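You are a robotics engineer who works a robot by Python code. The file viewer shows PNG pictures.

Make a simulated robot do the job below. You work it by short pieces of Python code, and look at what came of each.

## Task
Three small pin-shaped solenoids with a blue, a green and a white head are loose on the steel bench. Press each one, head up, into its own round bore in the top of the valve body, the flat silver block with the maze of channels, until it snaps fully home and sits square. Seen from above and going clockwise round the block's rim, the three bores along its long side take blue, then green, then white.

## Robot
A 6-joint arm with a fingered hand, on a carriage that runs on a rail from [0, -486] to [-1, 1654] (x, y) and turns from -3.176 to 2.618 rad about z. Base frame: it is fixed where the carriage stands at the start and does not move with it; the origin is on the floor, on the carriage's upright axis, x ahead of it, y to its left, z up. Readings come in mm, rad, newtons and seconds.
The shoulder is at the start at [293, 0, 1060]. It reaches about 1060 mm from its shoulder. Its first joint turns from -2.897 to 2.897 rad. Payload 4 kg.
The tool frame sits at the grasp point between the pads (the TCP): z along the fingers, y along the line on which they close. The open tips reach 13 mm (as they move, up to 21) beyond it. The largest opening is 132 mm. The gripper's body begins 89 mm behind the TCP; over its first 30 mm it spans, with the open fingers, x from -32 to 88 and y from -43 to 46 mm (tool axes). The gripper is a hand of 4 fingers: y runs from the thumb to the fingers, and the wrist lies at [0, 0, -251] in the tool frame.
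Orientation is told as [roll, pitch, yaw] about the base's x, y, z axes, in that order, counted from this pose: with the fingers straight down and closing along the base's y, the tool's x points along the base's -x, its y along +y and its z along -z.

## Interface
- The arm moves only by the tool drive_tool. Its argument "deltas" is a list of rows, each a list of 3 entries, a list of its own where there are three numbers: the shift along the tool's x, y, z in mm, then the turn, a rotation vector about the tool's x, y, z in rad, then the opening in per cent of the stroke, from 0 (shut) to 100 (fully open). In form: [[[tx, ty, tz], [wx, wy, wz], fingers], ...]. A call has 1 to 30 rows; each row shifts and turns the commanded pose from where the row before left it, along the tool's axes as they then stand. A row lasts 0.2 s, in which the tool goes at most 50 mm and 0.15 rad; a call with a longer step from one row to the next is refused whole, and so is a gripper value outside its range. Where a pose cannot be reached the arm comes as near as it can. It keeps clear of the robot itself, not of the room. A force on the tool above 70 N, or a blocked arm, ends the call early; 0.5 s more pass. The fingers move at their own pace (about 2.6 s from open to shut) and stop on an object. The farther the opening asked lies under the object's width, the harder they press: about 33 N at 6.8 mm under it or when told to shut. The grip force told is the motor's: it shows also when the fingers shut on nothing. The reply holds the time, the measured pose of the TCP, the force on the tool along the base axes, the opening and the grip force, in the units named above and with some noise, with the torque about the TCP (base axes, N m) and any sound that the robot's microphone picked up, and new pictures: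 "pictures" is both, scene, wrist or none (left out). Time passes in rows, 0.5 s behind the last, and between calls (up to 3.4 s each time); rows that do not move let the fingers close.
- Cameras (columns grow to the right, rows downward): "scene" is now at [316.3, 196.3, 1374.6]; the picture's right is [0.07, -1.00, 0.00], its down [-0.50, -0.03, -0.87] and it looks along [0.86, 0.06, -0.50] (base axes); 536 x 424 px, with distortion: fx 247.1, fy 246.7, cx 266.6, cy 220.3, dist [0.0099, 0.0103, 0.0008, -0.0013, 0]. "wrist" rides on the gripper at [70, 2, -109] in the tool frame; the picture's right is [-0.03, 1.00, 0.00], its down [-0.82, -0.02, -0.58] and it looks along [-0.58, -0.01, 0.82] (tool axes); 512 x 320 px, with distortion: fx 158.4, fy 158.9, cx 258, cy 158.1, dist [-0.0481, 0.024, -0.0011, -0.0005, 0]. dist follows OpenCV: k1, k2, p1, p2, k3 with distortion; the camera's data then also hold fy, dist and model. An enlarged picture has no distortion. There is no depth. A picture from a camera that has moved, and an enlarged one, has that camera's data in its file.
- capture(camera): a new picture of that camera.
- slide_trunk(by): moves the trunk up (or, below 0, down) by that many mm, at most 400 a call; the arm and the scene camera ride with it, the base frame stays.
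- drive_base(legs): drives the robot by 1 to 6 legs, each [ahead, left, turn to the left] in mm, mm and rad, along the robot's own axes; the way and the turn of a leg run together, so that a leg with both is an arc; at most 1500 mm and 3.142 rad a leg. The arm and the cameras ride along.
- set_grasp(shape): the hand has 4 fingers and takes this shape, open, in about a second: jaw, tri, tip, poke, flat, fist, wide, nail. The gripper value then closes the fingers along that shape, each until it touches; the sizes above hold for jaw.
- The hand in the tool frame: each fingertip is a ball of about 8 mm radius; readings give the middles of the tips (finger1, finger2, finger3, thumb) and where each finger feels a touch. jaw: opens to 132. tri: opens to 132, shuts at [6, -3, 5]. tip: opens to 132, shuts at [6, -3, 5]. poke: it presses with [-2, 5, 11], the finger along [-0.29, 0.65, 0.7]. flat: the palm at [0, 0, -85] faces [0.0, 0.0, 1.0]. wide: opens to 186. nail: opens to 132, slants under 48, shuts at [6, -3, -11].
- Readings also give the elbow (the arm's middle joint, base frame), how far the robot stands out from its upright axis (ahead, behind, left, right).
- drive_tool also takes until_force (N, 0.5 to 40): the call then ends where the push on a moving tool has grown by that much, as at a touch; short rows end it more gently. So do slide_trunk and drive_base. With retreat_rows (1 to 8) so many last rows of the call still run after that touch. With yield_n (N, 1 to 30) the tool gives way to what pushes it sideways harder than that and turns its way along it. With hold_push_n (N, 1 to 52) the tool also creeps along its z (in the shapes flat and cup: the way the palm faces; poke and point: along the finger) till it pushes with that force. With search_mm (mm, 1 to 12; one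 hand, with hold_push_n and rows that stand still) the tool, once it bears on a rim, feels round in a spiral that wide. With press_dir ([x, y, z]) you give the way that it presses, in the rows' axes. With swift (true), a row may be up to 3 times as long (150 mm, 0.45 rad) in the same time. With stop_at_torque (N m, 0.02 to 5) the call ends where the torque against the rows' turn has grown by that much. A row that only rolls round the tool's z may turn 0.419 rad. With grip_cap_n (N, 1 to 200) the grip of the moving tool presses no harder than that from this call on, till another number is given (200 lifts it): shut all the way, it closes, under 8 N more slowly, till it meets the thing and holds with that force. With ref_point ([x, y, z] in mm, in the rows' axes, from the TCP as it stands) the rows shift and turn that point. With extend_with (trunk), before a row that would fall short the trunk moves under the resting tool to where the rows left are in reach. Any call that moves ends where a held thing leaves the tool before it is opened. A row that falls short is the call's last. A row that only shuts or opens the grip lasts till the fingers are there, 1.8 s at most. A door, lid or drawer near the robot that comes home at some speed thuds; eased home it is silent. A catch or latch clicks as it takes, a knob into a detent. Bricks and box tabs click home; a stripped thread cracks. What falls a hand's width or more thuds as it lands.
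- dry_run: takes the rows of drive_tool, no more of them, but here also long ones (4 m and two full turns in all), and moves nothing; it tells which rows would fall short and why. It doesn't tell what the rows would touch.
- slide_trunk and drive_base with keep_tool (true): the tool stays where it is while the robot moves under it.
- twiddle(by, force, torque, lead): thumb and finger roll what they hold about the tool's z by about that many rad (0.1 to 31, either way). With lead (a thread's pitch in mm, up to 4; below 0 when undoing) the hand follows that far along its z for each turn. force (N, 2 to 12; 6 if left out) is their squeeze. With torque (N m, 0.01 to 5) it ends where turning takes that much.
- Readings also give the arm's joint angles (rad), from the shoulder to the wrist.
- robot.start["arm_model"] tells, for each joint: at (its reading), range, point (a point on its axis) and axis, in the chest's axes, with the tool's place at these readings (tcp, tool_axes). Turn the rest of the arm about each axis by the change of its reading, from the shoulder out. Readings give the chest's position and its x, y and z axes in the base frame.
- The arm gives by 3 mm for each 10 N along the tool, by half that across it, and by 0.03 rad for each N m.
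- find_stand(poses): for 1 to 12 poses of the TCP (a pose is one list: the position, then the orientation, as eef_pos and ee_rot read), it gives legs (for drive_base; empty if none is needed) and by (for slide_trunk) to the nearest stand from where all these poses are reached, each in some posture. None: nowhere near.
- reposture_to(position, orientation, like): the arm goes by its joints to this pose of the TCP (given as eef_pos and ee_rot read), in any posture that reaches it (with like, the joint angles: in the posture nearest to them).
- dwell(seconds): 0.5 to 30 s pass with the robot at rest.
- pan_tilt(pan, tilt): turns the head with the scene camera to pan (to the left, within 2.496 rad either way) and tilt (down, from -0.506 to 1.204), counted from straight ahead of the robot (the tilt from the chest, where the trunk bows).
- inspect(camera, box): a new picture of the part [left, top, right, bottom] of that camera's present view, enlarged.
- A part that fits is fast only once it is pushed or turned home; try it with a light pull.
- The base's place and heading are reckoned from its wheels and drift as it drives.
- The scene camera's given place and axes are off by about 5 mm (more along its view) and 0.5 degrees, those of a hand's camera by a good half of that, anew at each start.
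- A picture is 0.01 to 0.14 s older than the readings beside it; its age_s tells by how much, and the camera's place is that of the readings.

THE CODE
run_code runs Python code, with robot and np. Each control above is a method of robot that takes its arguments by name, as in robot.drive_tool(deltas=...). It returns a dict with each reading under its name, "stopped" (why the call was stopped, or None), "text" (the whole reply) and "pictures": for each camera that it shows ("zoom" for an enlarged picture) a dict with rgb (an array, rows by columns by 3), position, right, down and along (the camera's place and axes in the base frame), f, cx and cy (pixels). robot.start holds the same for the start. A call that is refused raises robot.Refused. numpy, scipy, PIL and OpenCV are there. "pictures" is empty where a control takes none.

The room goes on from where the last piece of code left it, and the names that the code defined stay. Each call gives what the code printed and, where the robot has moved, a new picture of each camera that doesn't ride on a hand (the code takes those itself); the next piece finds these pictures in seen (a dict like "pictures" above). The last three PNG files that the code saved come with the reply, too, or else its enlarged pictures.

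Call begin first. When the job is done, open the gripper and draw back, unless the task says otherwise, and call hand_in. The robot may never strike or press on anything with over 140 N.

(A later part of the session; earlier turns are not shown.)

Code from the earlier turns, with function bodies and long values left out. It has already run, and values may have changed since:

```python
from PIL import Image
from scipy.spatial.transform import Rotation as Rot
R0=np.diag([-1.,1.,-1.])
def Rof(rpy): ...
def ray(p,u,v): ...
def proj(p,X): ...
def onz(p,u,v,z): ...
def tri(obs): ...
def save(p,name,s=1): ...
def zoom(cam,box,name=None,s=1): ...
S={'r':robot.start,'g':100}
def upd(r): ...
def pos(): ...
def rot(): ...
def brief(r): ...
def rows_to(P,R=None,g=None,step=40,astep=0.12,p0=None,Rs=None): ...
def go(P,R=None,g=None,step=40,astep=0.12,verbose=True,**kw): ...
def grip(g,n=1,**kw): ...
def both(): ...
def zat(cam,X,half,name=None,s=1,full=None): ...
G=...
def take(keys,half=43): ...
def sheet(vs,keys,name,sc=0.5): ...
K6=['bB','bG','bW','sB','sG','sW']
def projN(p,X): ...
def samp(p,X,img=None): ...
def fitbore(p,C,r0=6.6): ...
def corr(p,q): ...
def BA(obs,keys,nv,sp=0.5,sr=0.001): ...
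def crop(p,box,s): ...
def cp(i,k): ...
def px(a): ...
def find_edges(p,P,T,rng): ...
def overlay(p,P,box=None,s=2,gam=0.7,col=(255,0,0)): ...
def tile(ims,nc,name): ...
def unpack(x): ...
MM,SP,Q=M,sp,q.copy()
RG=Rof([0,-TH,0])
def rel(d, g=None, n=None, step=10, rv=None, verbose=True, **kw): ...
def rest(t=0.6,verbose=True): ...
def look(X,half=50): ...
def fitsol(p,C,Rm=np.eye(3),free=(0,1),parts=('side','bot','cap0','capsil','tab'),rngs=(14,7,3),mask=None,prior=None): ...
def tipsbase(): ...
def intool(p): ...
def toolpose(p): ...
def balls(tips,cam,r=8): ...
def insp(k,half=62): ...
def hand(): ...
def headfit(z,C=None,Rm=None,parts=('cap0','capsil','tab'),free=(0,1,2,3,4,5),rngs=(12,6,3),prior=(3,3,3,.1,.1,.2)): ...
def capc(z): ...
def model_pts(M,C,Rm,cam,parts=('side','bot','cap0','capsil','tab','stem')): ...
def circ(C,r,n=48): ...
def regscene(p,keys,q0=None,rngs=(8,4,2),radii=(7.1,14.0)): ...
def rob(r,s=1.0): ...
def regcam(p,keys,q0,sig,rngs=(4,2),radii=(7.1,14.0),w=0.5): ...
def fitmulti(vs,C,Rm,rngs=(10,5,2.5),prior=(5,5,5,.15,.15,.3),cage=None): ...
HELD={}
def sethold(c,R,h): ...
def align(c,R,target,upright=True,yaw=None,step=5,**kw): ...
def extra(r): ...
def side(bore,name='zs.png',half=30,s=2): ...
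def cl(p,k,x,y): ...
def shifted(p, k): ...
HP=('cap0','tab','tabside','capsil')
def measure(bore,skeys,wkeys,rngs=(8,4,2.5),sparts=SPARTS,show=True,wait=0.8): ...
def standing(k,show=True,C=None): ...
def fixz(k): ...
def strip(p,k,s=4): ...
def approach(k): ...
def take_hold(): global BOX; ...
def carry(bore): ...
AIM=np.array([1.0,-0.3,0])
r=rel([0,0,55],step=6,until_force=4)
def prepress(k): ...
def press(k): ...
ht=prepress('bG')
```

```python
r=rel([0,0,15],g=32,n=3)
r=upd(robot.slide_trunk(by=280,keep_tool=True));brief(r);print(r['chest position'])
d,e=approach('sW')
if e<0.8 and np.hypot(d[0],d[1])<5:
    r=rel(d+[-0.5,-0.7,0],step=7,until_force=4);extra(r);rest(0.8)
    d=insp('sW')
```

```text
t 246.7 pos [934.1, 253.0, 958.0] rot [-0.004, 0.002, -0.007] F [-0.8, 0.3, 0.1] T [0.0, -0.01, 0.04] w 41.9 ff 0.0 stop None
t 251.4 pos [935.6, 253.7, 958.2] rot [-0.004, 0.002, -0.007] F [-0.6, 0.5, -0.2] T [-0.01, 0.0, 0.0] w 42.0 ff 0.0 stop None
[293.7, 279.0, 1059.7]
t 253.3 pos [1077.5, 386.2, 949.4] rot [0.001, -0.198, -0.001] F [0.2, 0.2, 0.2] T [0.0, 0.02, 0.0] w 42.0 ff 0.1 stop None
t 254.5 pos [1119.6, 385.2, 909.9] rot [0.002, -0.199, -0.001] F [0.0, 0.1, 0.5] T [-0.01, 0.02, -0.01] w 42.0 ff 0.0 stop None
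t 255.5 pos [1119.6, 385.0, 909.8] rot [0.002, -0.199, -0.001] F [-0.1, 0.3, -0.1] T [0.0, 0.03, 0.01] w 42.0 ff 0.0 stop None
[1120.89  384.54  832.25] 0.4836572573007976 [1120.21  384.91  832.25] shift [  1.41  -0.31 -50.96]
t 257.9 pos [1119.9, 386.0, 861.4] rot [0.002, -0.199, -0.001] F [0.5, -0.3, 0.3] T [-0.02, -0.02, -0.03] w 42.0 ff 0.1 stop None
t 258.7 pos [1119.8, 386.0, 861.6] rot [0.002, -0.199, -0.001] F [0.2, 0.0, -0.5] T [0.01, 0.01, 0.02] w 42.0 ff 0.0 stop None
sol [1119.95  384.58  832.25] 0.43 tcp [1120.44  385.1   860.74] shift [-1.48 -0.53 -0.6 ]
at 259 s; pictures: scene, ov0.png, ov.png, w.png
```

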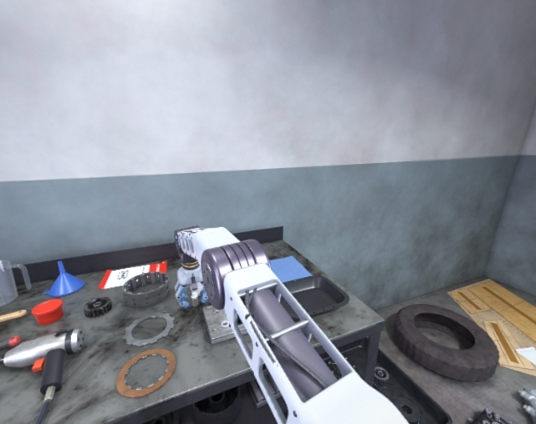

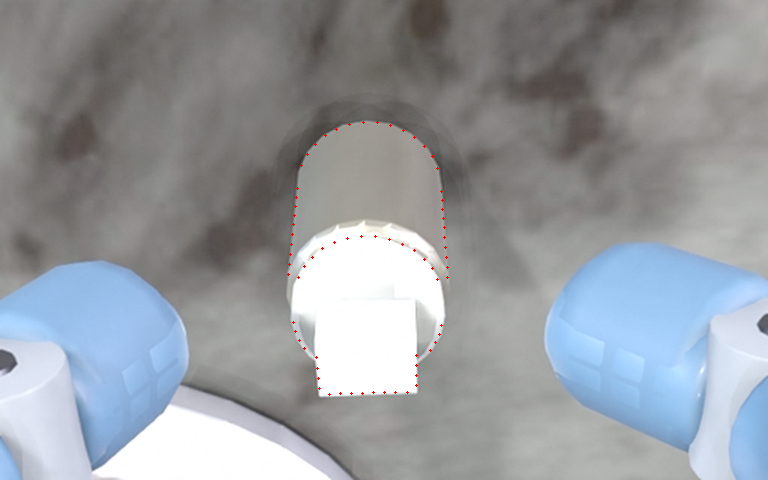

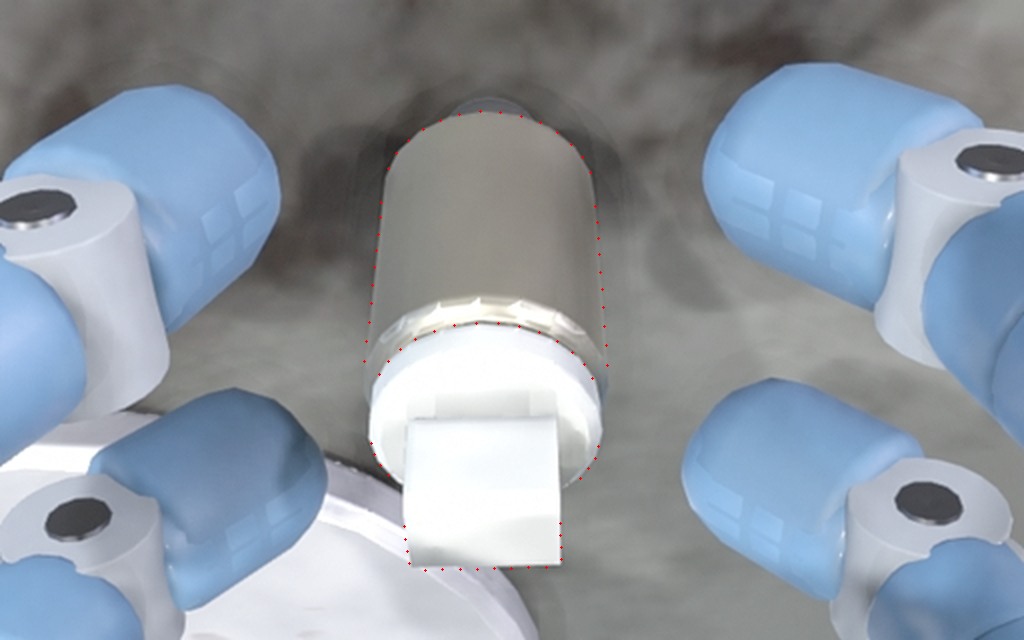

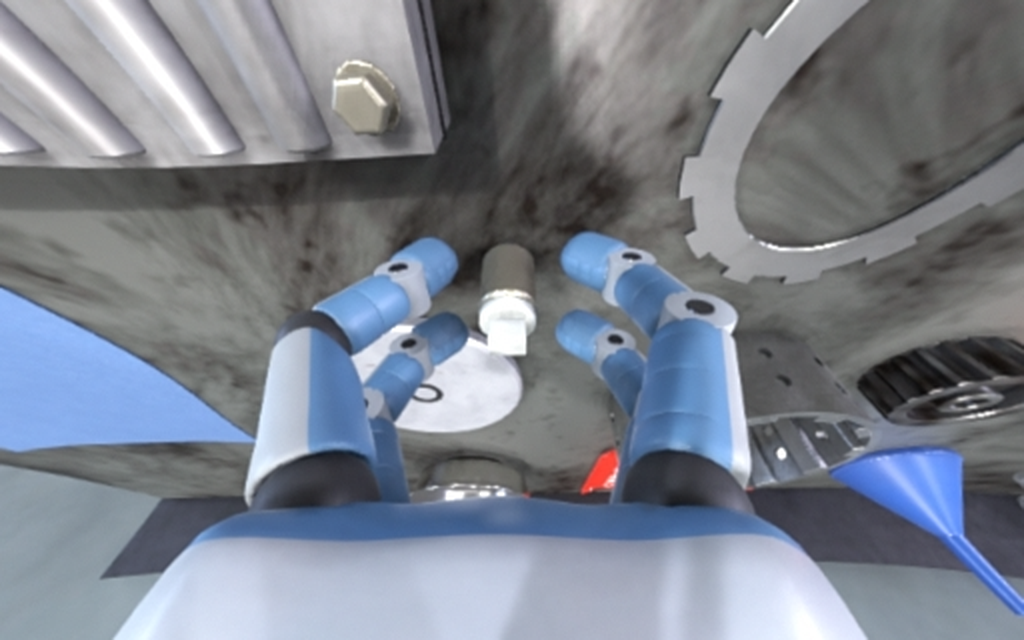

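```python
r=rel([-1.2,-0.8,0],n=1);rest(0.5,False)
w,z=look(SP['sW']+[0,0,25],62);c,R,e,P=fitsol(z,SP['sW']);tp,tR=toolpose(z);print(c+[0,0,23]-5*tR[:,2]-tp)
take_hold()
```

```text
t 259.3 pos [1120.1, 384.8, 860.2] rot [0.002, -0.199, -0.001] F [-0.4, -0.3, 0.6] T [-0.03, -0.03, -0.04] w 42.0 ff 0.0 stop None
[-0.77  0.36 -0.1 ]
    ['mean force: [-0.2, -0.18, 0.04]']
t 263.8 pos [1120.0, 384.8, 859.9] rot [0.002, -0.199, -0.001] F [-0.2, 0.2, -0.4] T [0.02, 0.0, -0.05] w 0.0 ff 10.7 stop None
    ['mean force: [0.13, 0.16, -0.21]']
t 265.3 pos [1118.8, 384.9, 868.4] rot [0.002, -0.199, -0.001] F [-0.3, 0.0, -1.7] T [0.04, -0.01, -0.03] w 0.0 ff 15.2 stop None
t 266.8 pos [1118.9, 384.9, 868.4] rot [0.002, -0.199, -0.001] F [-0.4, 0.3, -1.9] T [0.0, 0.03, 0.02] w 0.0 ff 14.7 stop None
    ['mean force: [0.07, 0.09, -1.1]']
at 267 s; pictures: scene, ov0.png
```

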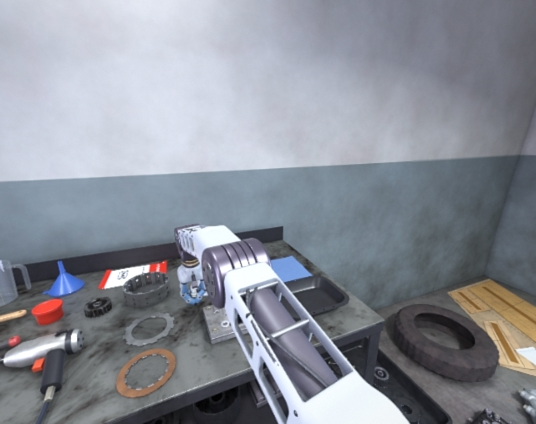

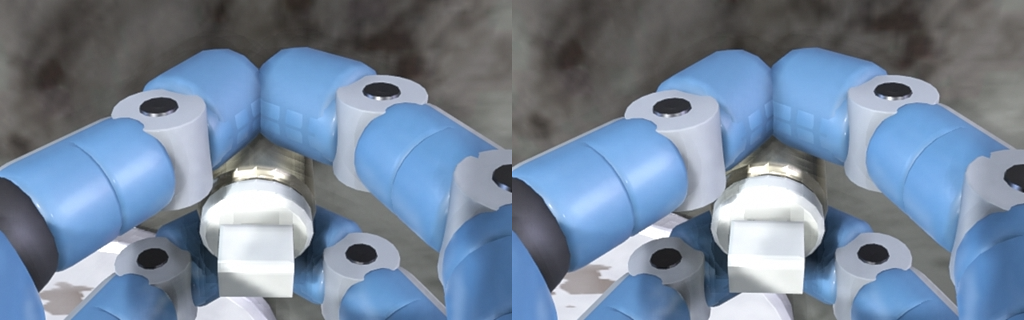

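```python
carry('bW')
HELD['R']=RG.T@Rot.from_rotvec([0.02,-0.09,-0.04]).as_matrix()
c,R,tip=measure('bW',['bW'],['bW'],rngs=(12,6,3))
c,R,tip=measure('bW',['bW'],['bW'],rngs=(5,3,2),wait=0)
z=side('bW',half=24,s=1.5)
```

```text
t 272.3 pos [949.4, 311.0, 925.9] rot [0.002, -0.201, -0.002] F [0.7, -0.7, -0.9] T [-0.01, 0.02, 0.03] w 0.0 ff 14.7 stop None
t 276.9 pos [949.2, 312.2, 925.6] rot [0.002, -0.199, -0.002] F [0.3, -1.1, -1.4] T [-0.02, 0.03, -0.01] w 0.0 ff 15.0 stop None
[306.4, 278.4, 783.7]
tip-bore [ 2.97  0.64 30.78] axis [-67.39 -27.71] yaw 0.071 off [ 0.05 -0.14  0.29] e 0.4 0.32 inhand [ 2.18  1.15 30.2 ] [-0.13 -0.02 -0.99] tcp [949.37 313.27 927.53] raw [950.09 312.87 926.49]
tip-bore [ 2.39  0.71 30.83] axis [-54.6  -29.56] yaw 0.081 off [ 0.01 -0.11  0.2 ] e 0.4 0.32 inhand [ 2.62  1.23 30.14] [-0.15 -0.03 -0.99] tcp [949.38 313.28 927.54] raw [950.09 312.87 926.49]
at 278 s; pictures: scene, ov.png, zs.png
```

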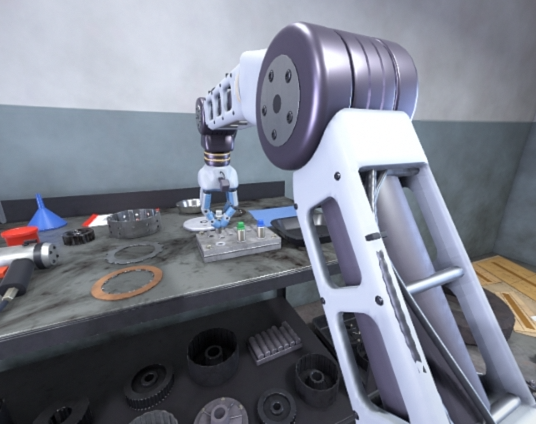

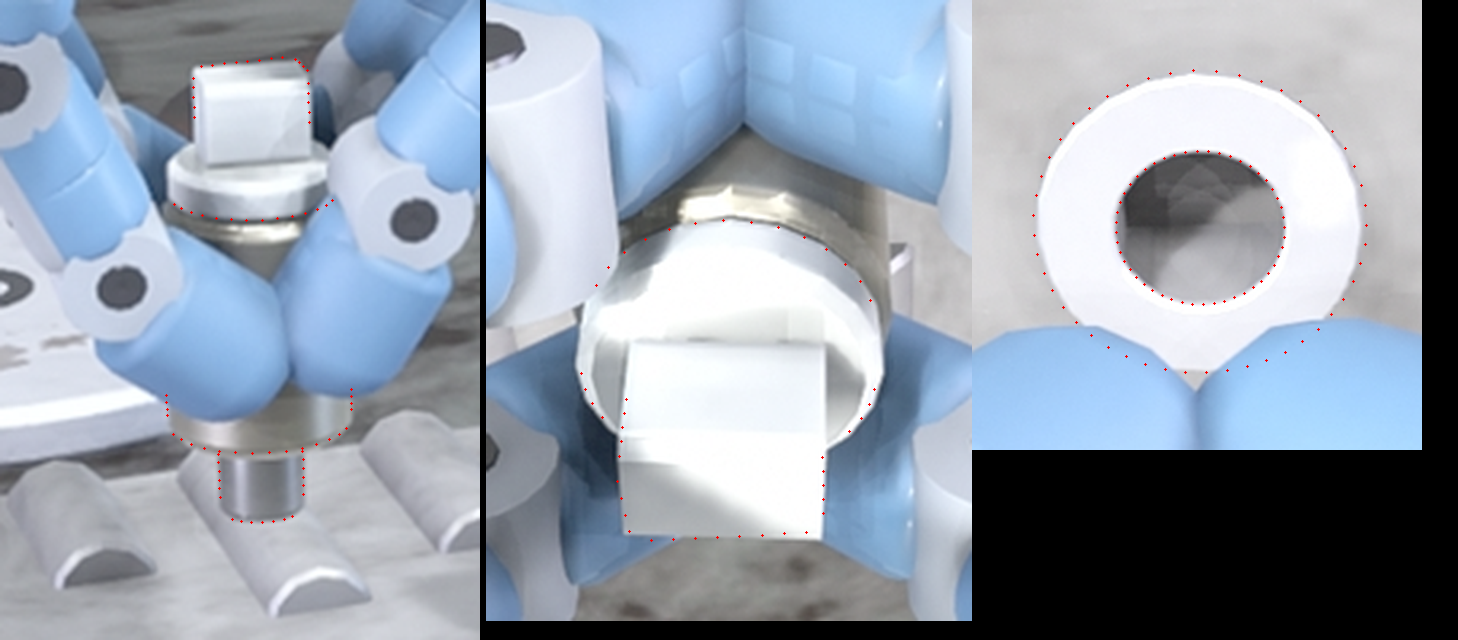

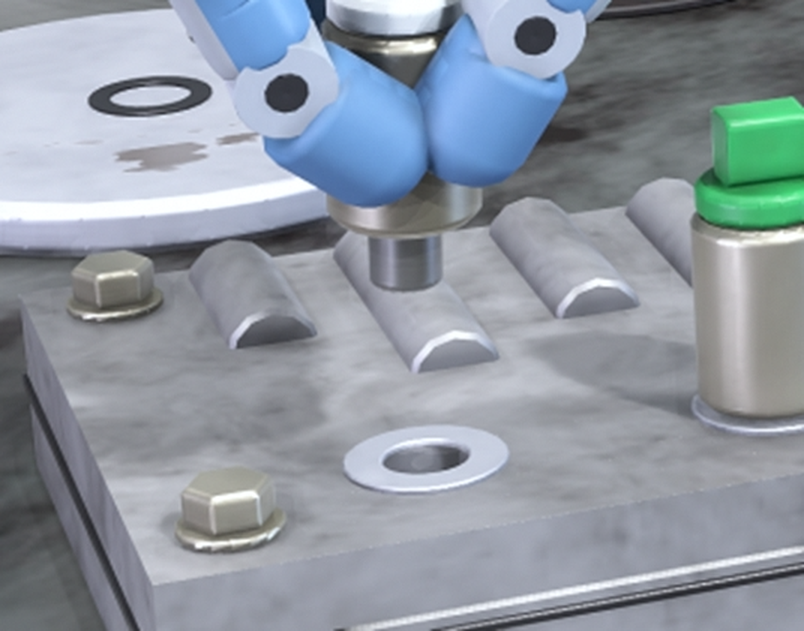

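```python
def prior_hold():
    HELD['c']=np.array([1.6,1.2,30.3]);HELD['R']=RG.T@Rot.from_rotvec([0.027,-0.09,-0.02]).as_matrix()
prior_hold()
tp=np.array([949.38,313.28,927.54]);tR=rot();c=tp+tR@HELD['c'];R=tR@HELD['R'];print(c-MM['ls']*R[:,2]-G['bW'])
r=align(c,R,G['bW']+AIM+[0,0,26],yaw=0.02)
prior_hold();c,R,tip=measure('bW',['bW'],['bW'],rngs=(6,3,2))
a=Image.open('ov.png').copy();a.save('ov0.png')
c1=c.copy();tipT=tip.copy()
print(S['r']['eef_pos'])
```

```text
[ 3.84  0.52 31.11]
t 278.8 pos [951.4, 312.8, 921.8] rot [-0.031, -0.111, 0.027] F [0.6, 0.6, -1.2] T [0.0, -0.01, -0.01] w 0.0 ff 14.9 stop None
tip-bore [ 0.91 -1.01 25.43] axis [10.45  9.68] yaw 0.012 off [ 0.03 -0.11  0.17] e 0.4 0.48 inhand [ 1.98  1.16 29.97] [-0.12 -0.02 -0.99] tcp [950.82 313.09 922.1 ] raw [951.78 311.81 921.96]
[951.4, 312.8, 921.7]
at 280 s; pictures: scene, ov.png, ov0.png
```

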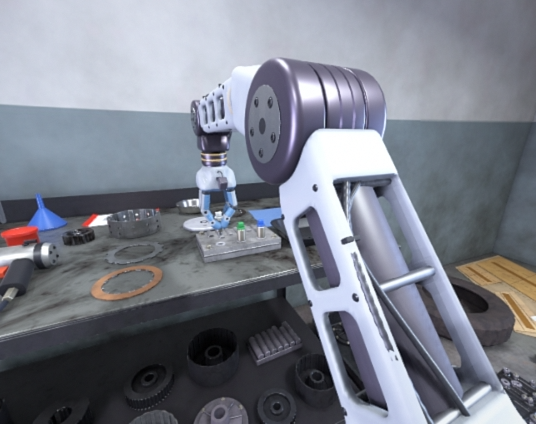

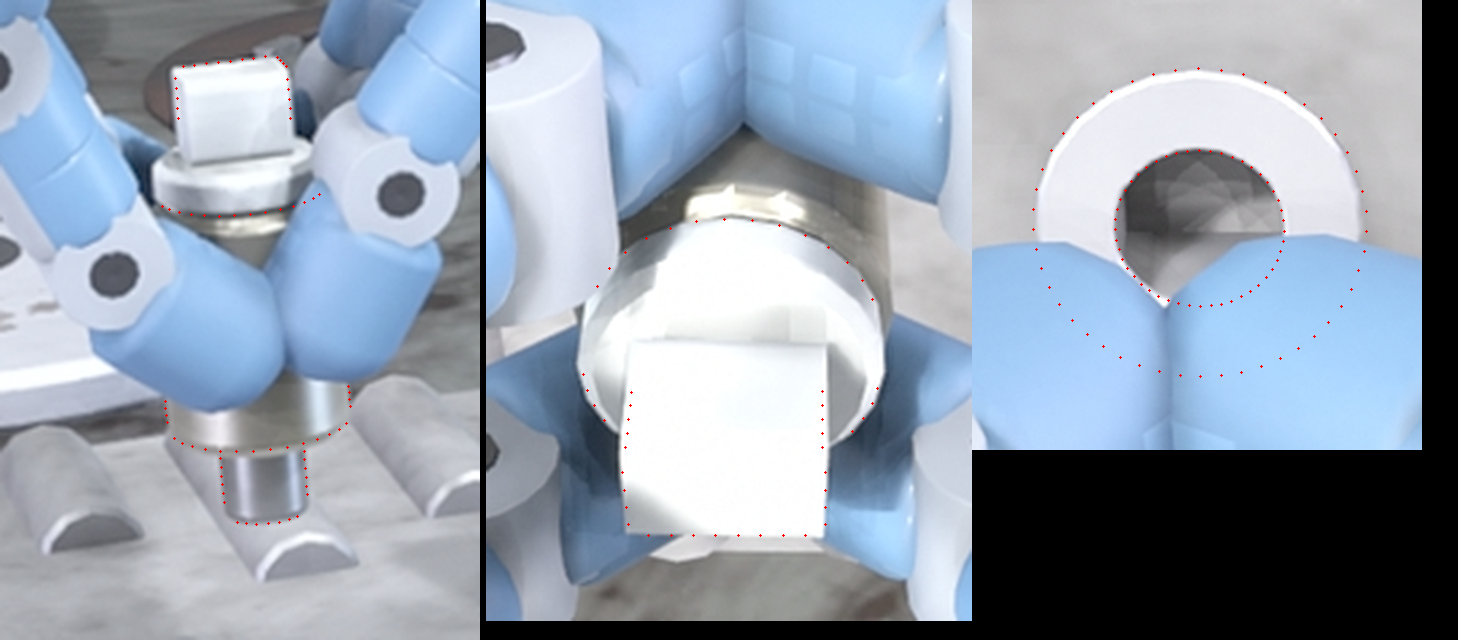

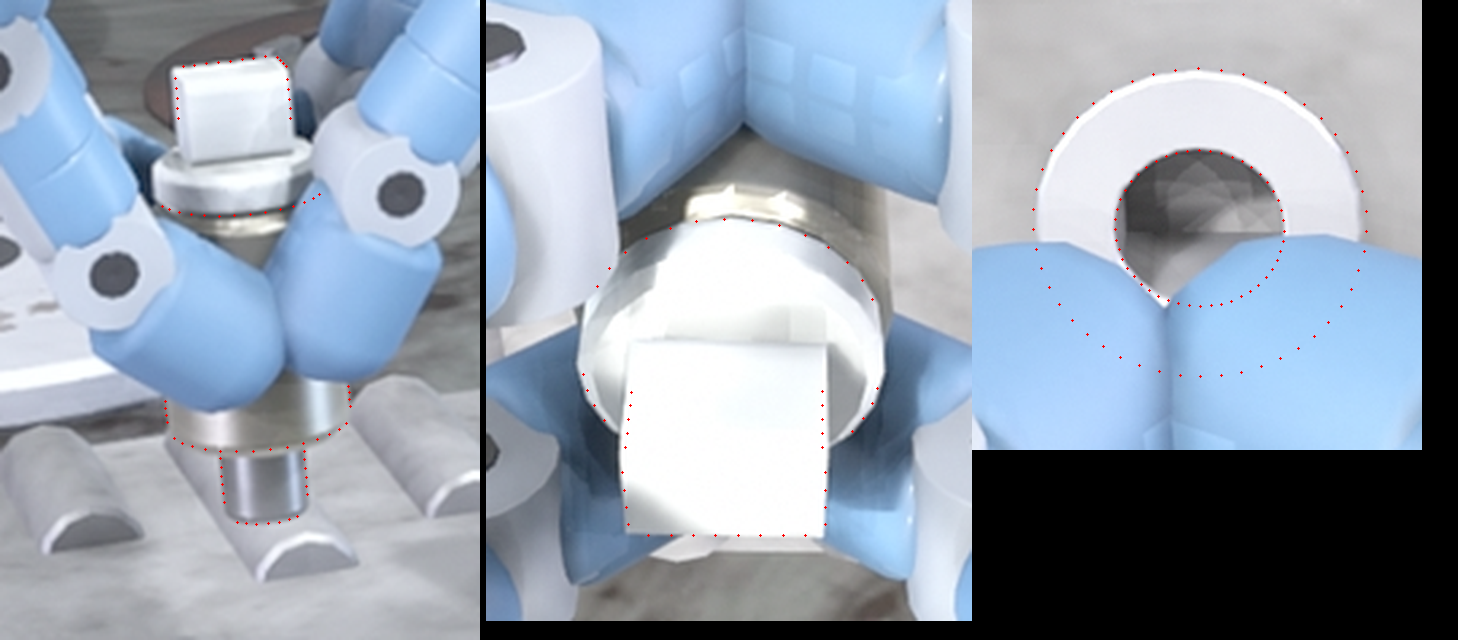

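```python
r=align(c,R,G['bW']+AIM+[0,0.1,3],upright=False)
c,R,tip=measure('bW',['bW'],[],rngs=(6,3,2))
z=side('bW',half=20,s=1.5)
```

```text
t 280.8 pos [951.6, 313.5, 898.8] rot [-0.031, -0.111, 0.027] F [-0.2, -0.7, -1.5] T [-0.03, 0.04, -0.01] w 0.0 ff 15.0 stop None
tip-bore [0.85 0.35 2.76] axis [20.26 -0.09] yaw -0.032 off [-0.22 -0.84  0.07] e 0.34 None inhand [ 3.26  1.63 28.93] [-0.13 -0.03 -0.99] tcp [952.06 313.15 898.46] raw [952.06 313.15 898.46]
at 282 s; pictures: scene, ov.png, zs.png
```

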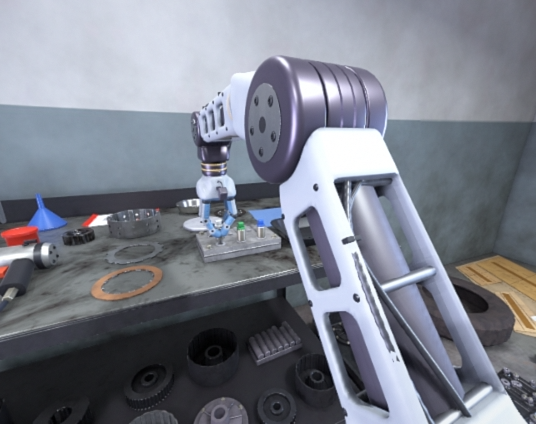

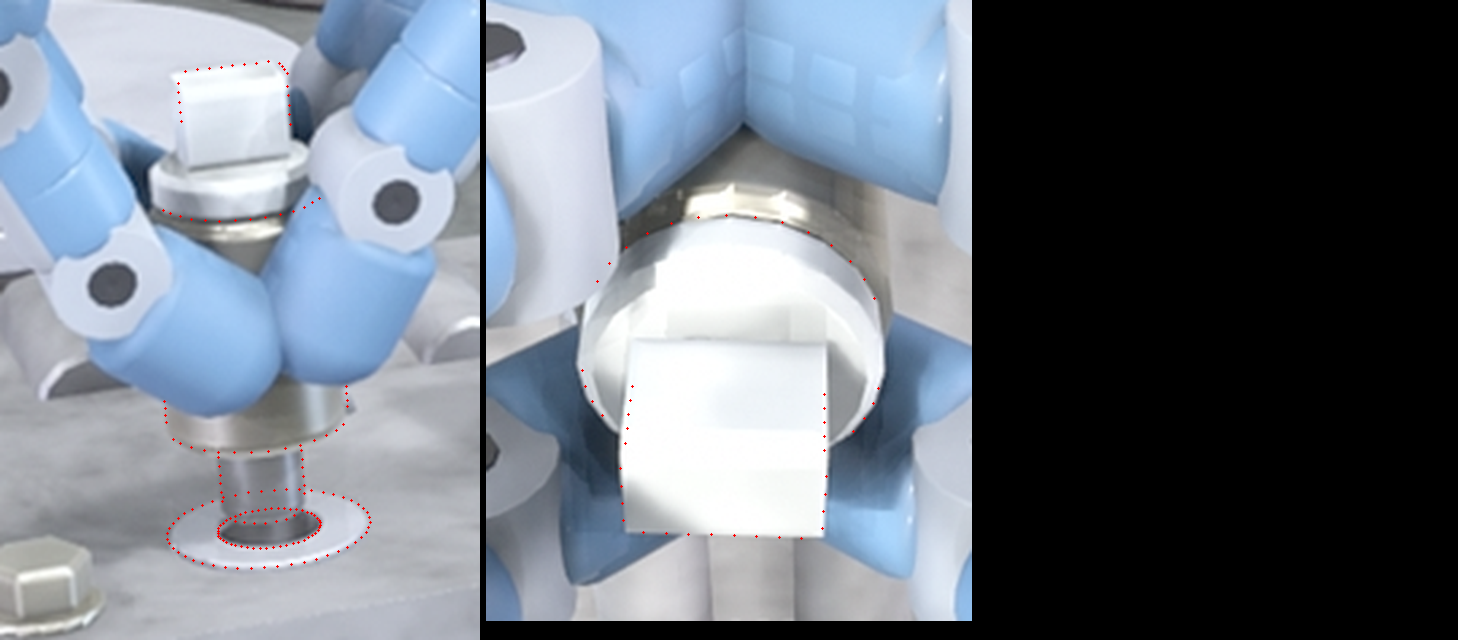

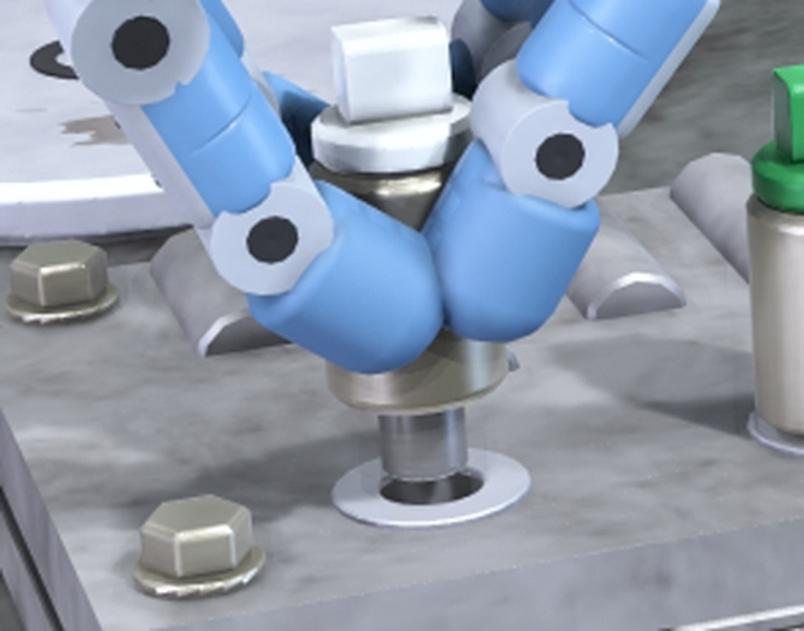

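```python
r=rel([0,-0.6,-1],n=1)
r=rel([0,0,-6],n=10,until_force=1.8);extra(r);r=rest(0.8);extra(r)
c,R,tip=measure('bW',['bW'],[],sparts=HP+('bot','lowside'),wait=0,rngs=(6,3,2))
z=side('bW',half=20,s=1.5)
```

```text
t 282.1 pos [954.0, 312.0, 898.1] rot [-0.031, -0.111, 0.027] F [0.1, -0.2, -1.2] T [0.02, -0.05, 0.0] w 0.0 ff 15.6 stop None
t 284.3 pos [950.5, 313.7, 892.6] rot [-0.031, -0.111, 0.027] F [-1.0, -0.2, -0.7] T [0.02, 0.01, 0.0] w 0.0 ff 15.3 stop None
t 285.1 pos [950.5, 313.7, 892.6] rot [-0.031, -0.111, 0.027] F [0.0, -0.7, -0.8] T [-0.03, -0.01, -0.02] w 0.0 ff 14.5 stop None
    ['mean force: [-0.02, -0.22, -1.04]']
tip-bore [ 1.14 -0.46 -4.1 ] axis [-20.61   6.9 ] yaw -0.037 off [-0.2  -0.44 -0.09] e 0.32 None inhand [ 1.91  1.37 28.69] [-0.09 -0.02 -1.  ] tcp [950.54 313.08 891.04] raw [950.54 313.08 891.04]
at 285 s; pictures: scene, ov.png, zs.png
```

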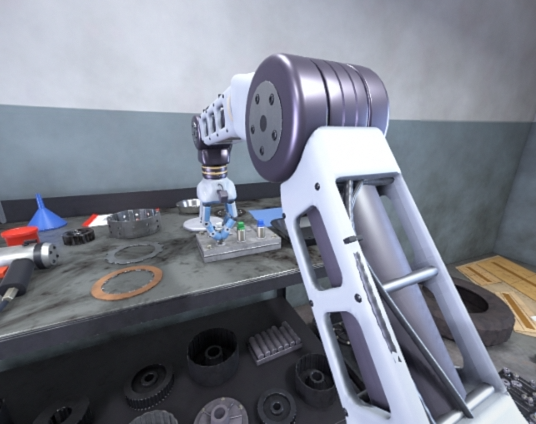

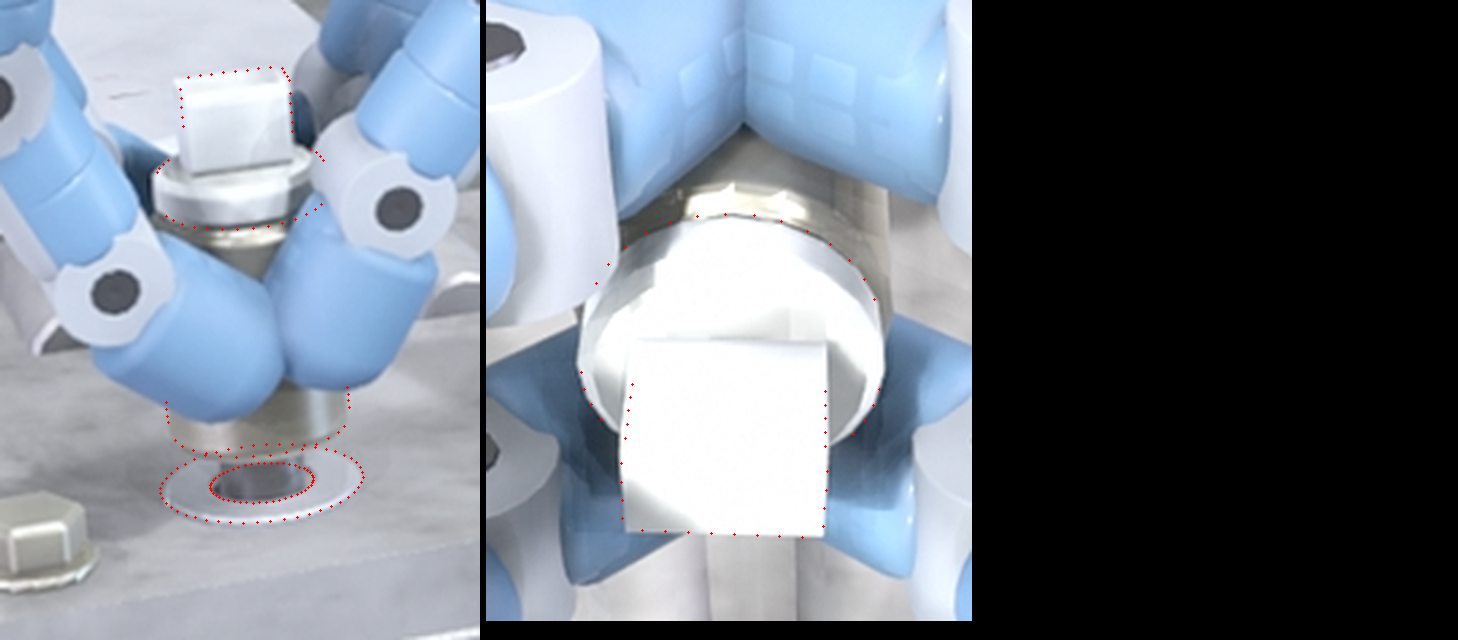

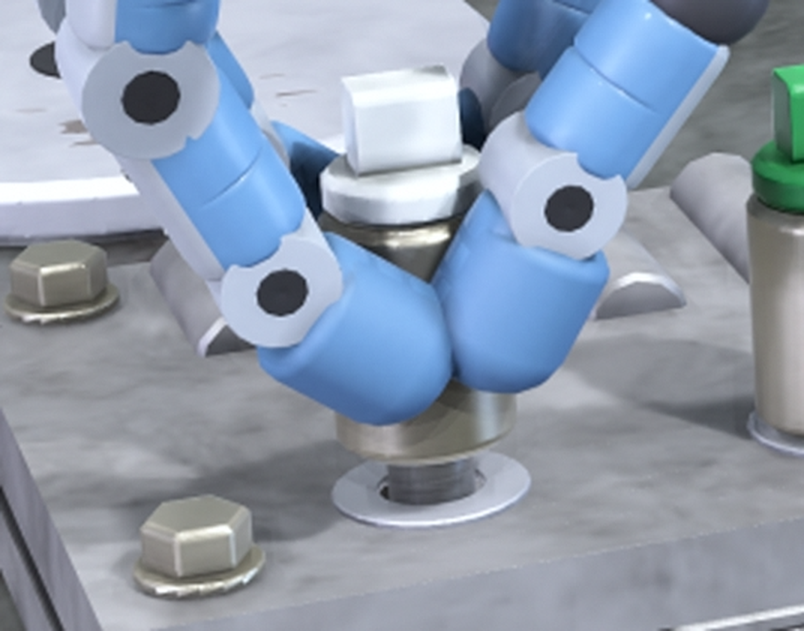

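```python
r=rel([0.2,0,-10.5],n=16,until_force=2);extra(r);r=rest(0.8);extra(r)
z=side('bW',name='zs0.png',half=20,s=1.2)
r=grip(17,3);brief(r);extra(r)
r=rel([0,0,55],step=6,until_force=4);extra(r)
FILLED=['bB','bG','bW']
ht=prepress('bW')
z=side('bW',half=24,s=1.5)
```

```text
t 288.7 pos [951.8, 311.6, 882.7] rot [-0.031, -0.111, 0.027] F [0.4, 0.1, -0.6] T [0.01, 0.0, 0.0] w 0.0 ff 14.7 stop stopped in row 16: the force on the tool changed by as much as was asked; the commanded pose now lies on the row's line, as far along as the tool got
    ["stopped in row 16: the force on the tool changed by as much as was asked; the commanded pose now lies on the row's line, as far along as the tool got"]
t 289.5 pos [951.8, 311.5, 882.9] rot [-0.031, -0.111, 0.027] F [-0.3, -0.1, -1.3] T [0.0, 0.02, -0.01] w 0.0 ff 15.4 stop None
    ['mean force: [0.05, 0.06, -1.3]']
t 290.9 pos [951.8, 311.5, 882.9] rot [-0.031, -0.111, 0.027] F [-0.3, 0.1, 0.4] T [0.01, 0.0, 0.0] w 22.6 ff 0.1 stop None
    ['mean force: [0.18, 0.16, -0.3]']
t 293.6 pos [951.4, 311.5, 939.0] rot [-0.031, -0.111, 0.027] F [0.3, 0.5, -0.4] T [-0.02, -0.01, 0.04] w 22.6 ff 0.0 stop None
t 294.5 pos [932.9, 311.2, 935.3] rot [-0.001, -0.006, 0.003] F [0.0, 0.3, -0.6] T [-0.02, 0.0, 0.0] w 22.6 ff 0.0 stop None
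t 297.3 pos [933.0, 312.3, 926.3] rot [-0.001, -0.006, 0.005] F [0.5, 0.6, -0.1] T [0.03, 0.02, -0.02] w 0.1 ff 32.6 stop None
t 297.9 pos [932.9, 312.3, 926.3] rot [-0.001, -0.006, 0.005] F [0.3, 0.1, 0.3] T [-0.03, 0.0, 0.02] w 0.1 ff 32.6 stop None
head in tool [-18.36   2.37  22.39]
at 298 s; pictures: scene, zs0.png, w.png, zs.png
```

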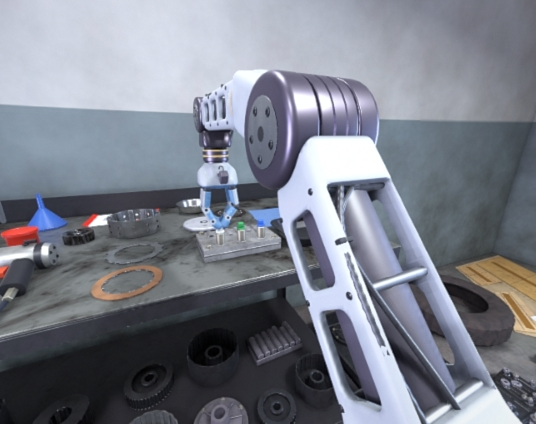

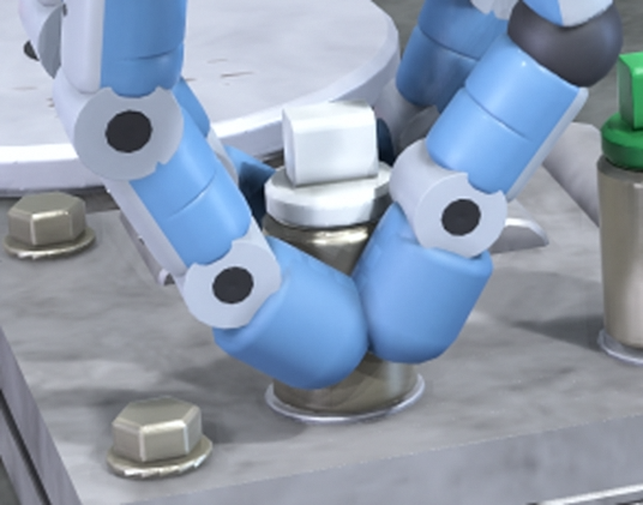

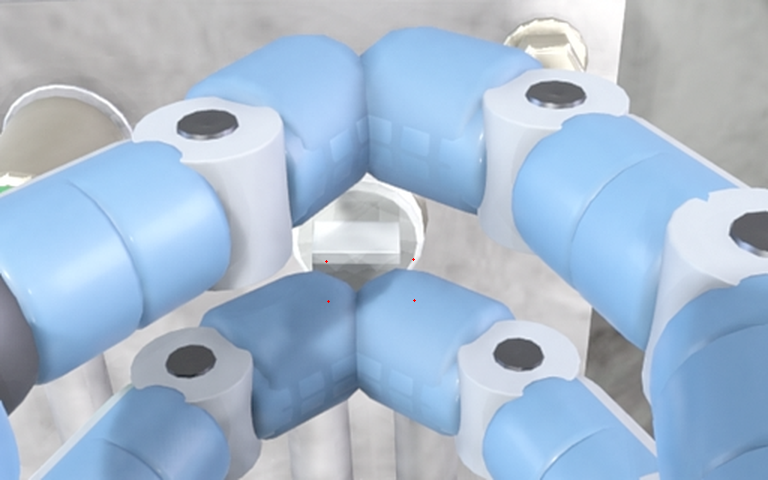

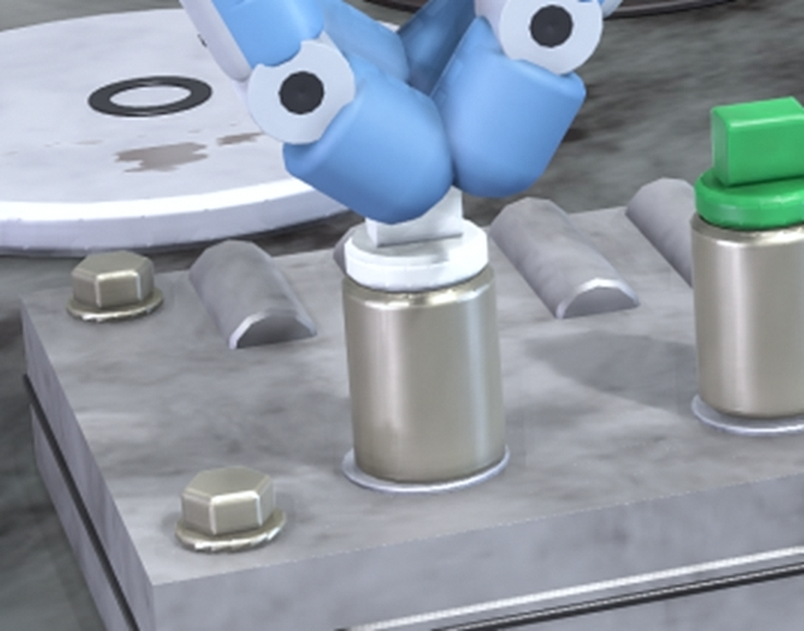

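```python
press('bW')
```

```text
t 300.3 pos [932.7, 313.1, 919.8] rot [-0.001, -0.006, 0.005] F [-0.7, -0.2, 1.2] T [0.02, -0.01, 0.01] w 0.1 ff 33.1 stop stopped in row 9: the force on the tool changed by as much as was asked; the commanded pose now lies on the row's line, as far along as the tool got
    ["stopped in row 9: the force on the tool changed by as much as was asked; the commanded pose now lies on the row's line, as far along as the tool got"]
t 302.5 pos [933.4, 313.3, 918.7] rot [0.002, -0.019, 0.005] F [1.8, -0.2, 17.5] T [-0.01, -0.32, -0.01] w 0.1 ff 33.6 stop None
    ['mean force: [1.29, 0.16, 15.89]', 'heard: snap']
t 304.4 pos [932.7, 312.9, 941.4] rot [0.0, 0.0, 0.006] F [0.8, 0.0, -0.4] T [0.0, 0.0, 0.01] w 0.1 ff 33.0 stop None
t 305.0 pos [932.7, 312.9, 941.0] rot [0.0, 0.002, 0.006] F [0.5, -0.3, 1.3] T [0.0, 0.01, -0.03] w 0.1 ff 33.1 stop None
at 305 s; pictures: scene, zs0.png, zs.png
```

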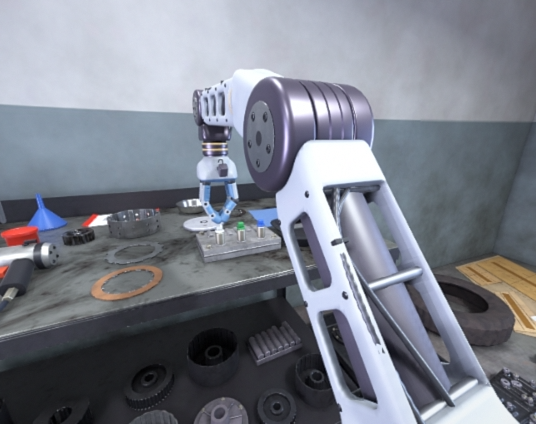

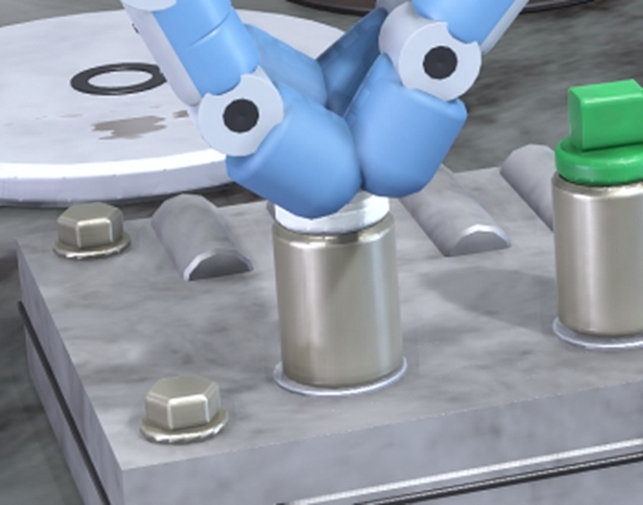

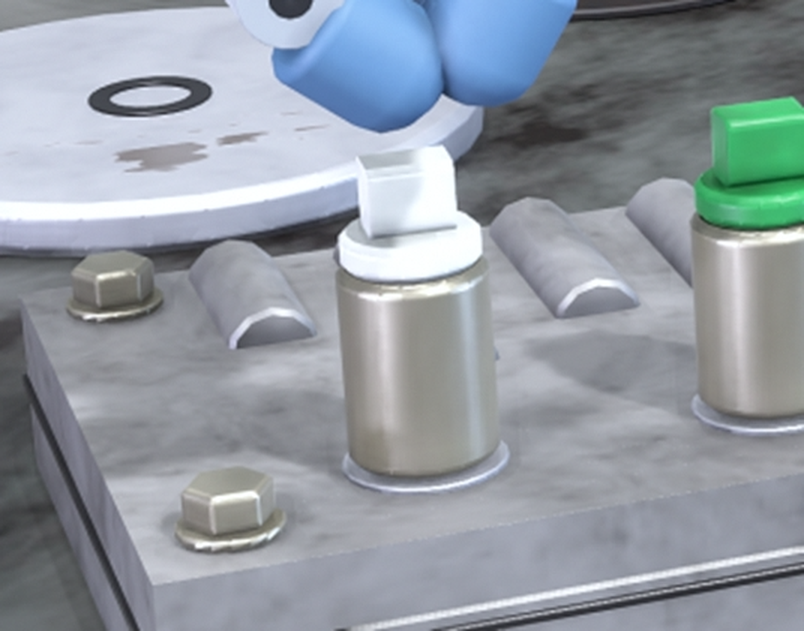

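```python
def pulltest(k):
    go([G[k][0],G[k][1]-1,941],R0,19,step=10,verbose=False);grip(19,2)
    a=fixz(k)
    r=go([G[k][0],G[k][1]-1,883],R0,19,step=8,until_force=4)
    if r['stopped']: extra(r);return [a]
    r=grip(0,8,grip_cap_n=15);brief(r)
    r=rel([0,0,6],n=6);r=rest(1);extra(r)
    b=fixz(k)
    r=grip(18,3);extra(r)
    r=rel([0,0,55],step=8,until_force=4);extra(r);rest(0.5,False)
    return [a,b,fixz(k)]
ims=pulltest('bW')
if len(ims)==3: ims+=pulltest('bG')
tile([Image.fromarray(p['rgb']) for p in ims],3,'ov.png')
```

```text
t 309.2 pos [950.8, 313.8, 884.3] rot [-0.002, 0.0, -0.004] F [0.9, 0.3, 0.7] T [-0.05, -0.04, -0.05] w 25.4 ff 0.1 stop None
t 312.1 pos [951.1, 313.6, 883.8] rot [-0.002, 0.002, -0.004] F [0.5, 0.3, -0.7] T [0.01, 0.01, 0.0] w 0.1 ff 15.0 stop None
t 313.8 pos [950.5, 314.5, 890.4] rot [-0.002, 0.002, -0.004] F [0.5, -0.8, -1.5] T [0.02, -0.02, 0.0] w 0.1 ff 10.7 stop None
t 314.8 pos [950.6, 314.5, 890.2] rot [-0.002, 0.002, -0.004] F [-0.5, -0.3, -0.2] T [0.0, 0.01, 0.0] w 0.1 ff 10.6 stop None
    ['mean force: [0.06, -0.11, -0.52]']
    ['mean force: [-0.12, 0.2, -0.31]']
t 318.9 pos [949.7, 314.0, 944.7] rot [-0.002, 0.002, -0.004] F [0.4, -0.3, 0.6] T [-0.03, 0.0, -0.01] w 23.9 ff 0.1 stop None
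t 324.6 pos [950.3, 252.5, 881.2] rot [-0.003, 0.0, 0.004] F [-0.1, -0.8, 0.1] T [0.0, 0.03, -0.01] w 25.5 ff 0.1 stop None
t 327.1 pos [950.6, 252.6, 881.1] rot [-0.003, 0.0, 0.004] F [2.1, 0.9, -1.0] T [-0.02, -0.01, 0.0] w 0.1 ff 11.2 stop None
t 328.8 pos [952.3, 252.2, 887.4] rot [-0.003, 0.0, 0.004] F [-0.2, 0.2, -0.5] T [-0.02, 0.01, -0.01] w 0.1 ff 10.4 stop None
t 329.8 pos [952.3, 252.2, 887.4] rot [-0.003, 0.0, 0.004] F [-0.2, -0.4, -0.6] T [-0.03, 0.0, -0.02] w 0.1 ff 10.5 stop None
    ['mean force: [0.36, -0.15, -1.04]']
    ['mean force: [0.06, 0.04, -0.17]']
t 333.8 pos [951.2, 253.8, 943.2] rot [-0.003, 0.0, 0.004] F [-0.1, -0.1, -0.5] T [0.0, -0.01, 0.04] w 23.2 ff 0.1 stop None
at 334 s; pictures: scene, ov.png
```

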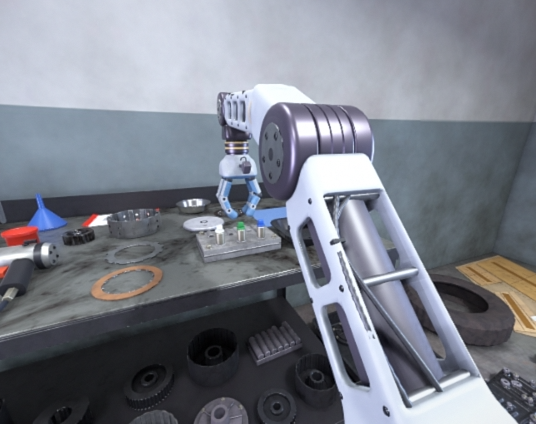

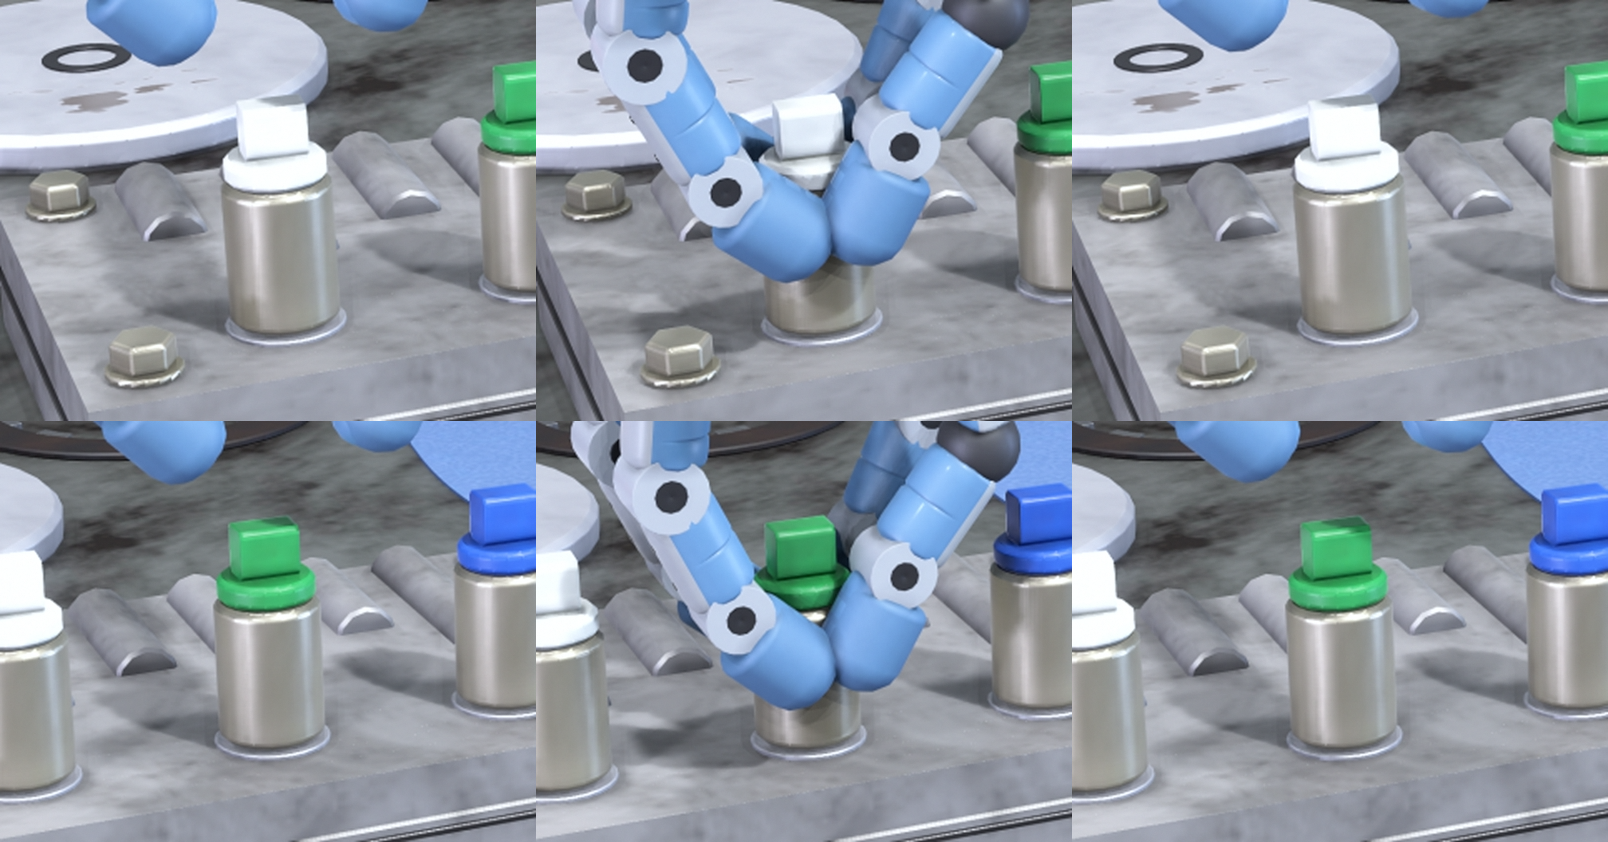

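```python
rel([0,0,35],g=100,step=10,verbose=False);grip(100,2)
fin=[]
for P,rpy in [([880,254,985],[0,0,0]),([930,170,985],[0,0,0.9]),([930,340,985],[0,0,-0.9])]:
    go(P,Rof(rpy),100,step=25,astep=0.1,verbose=False);rest(0.8,False)
    w=corr(robot.capture(camera='wrist')['pictures']['wrist'],Q)
    fin.append({k:corr(zat('wrist',G[k]+[0,0,25],48,full=w),Q) for k in K6[:3]});fin[-1]['full']=w
PP=('side','bot','cap0','capsil','tab')
ims=[]
for k in K6[:3]:
    vs=[(v[k],PP,1.0,0.8) for v in fin]
    c,R,off,sd=fitmulti(vs,G[k]+[0,0,1.7],np.eye(3),rngs=(9,5,2.5),prior=(2,2,2,.1,.1,.2))
    print(k,'can bottom - ring',c-G[k],'tilt deg',np.degrees(R[:2,2]),'yaw',round(np.degrees(Rot.from_matrix(R).as_rotvec()[2]),1))
    for v,o in zip(fin,off): ims.append(overlay(v[k],model_pts(MM,c+o,R,v[k]['position'],PP)[0],s=2.2))
tile(ims,3,'ov.png');save(fin[0]['full'],'w.png',2)
```

```text
bB can bottom - ring [ 0.56 -0.24  2.23] tilt deg [ 0.52 -0.05] yaw -1.3
bG can bottom - ring [-0.07 -0.6   1.97] tilt deg [1.3 0.5] yaw -0.7
bW can bottom - ring [-0.47 -0.59  2.99] tilt deg [0.66 0.56] yaw -2.3
at 346 s; pictures: scene, ov.png, w.png
```

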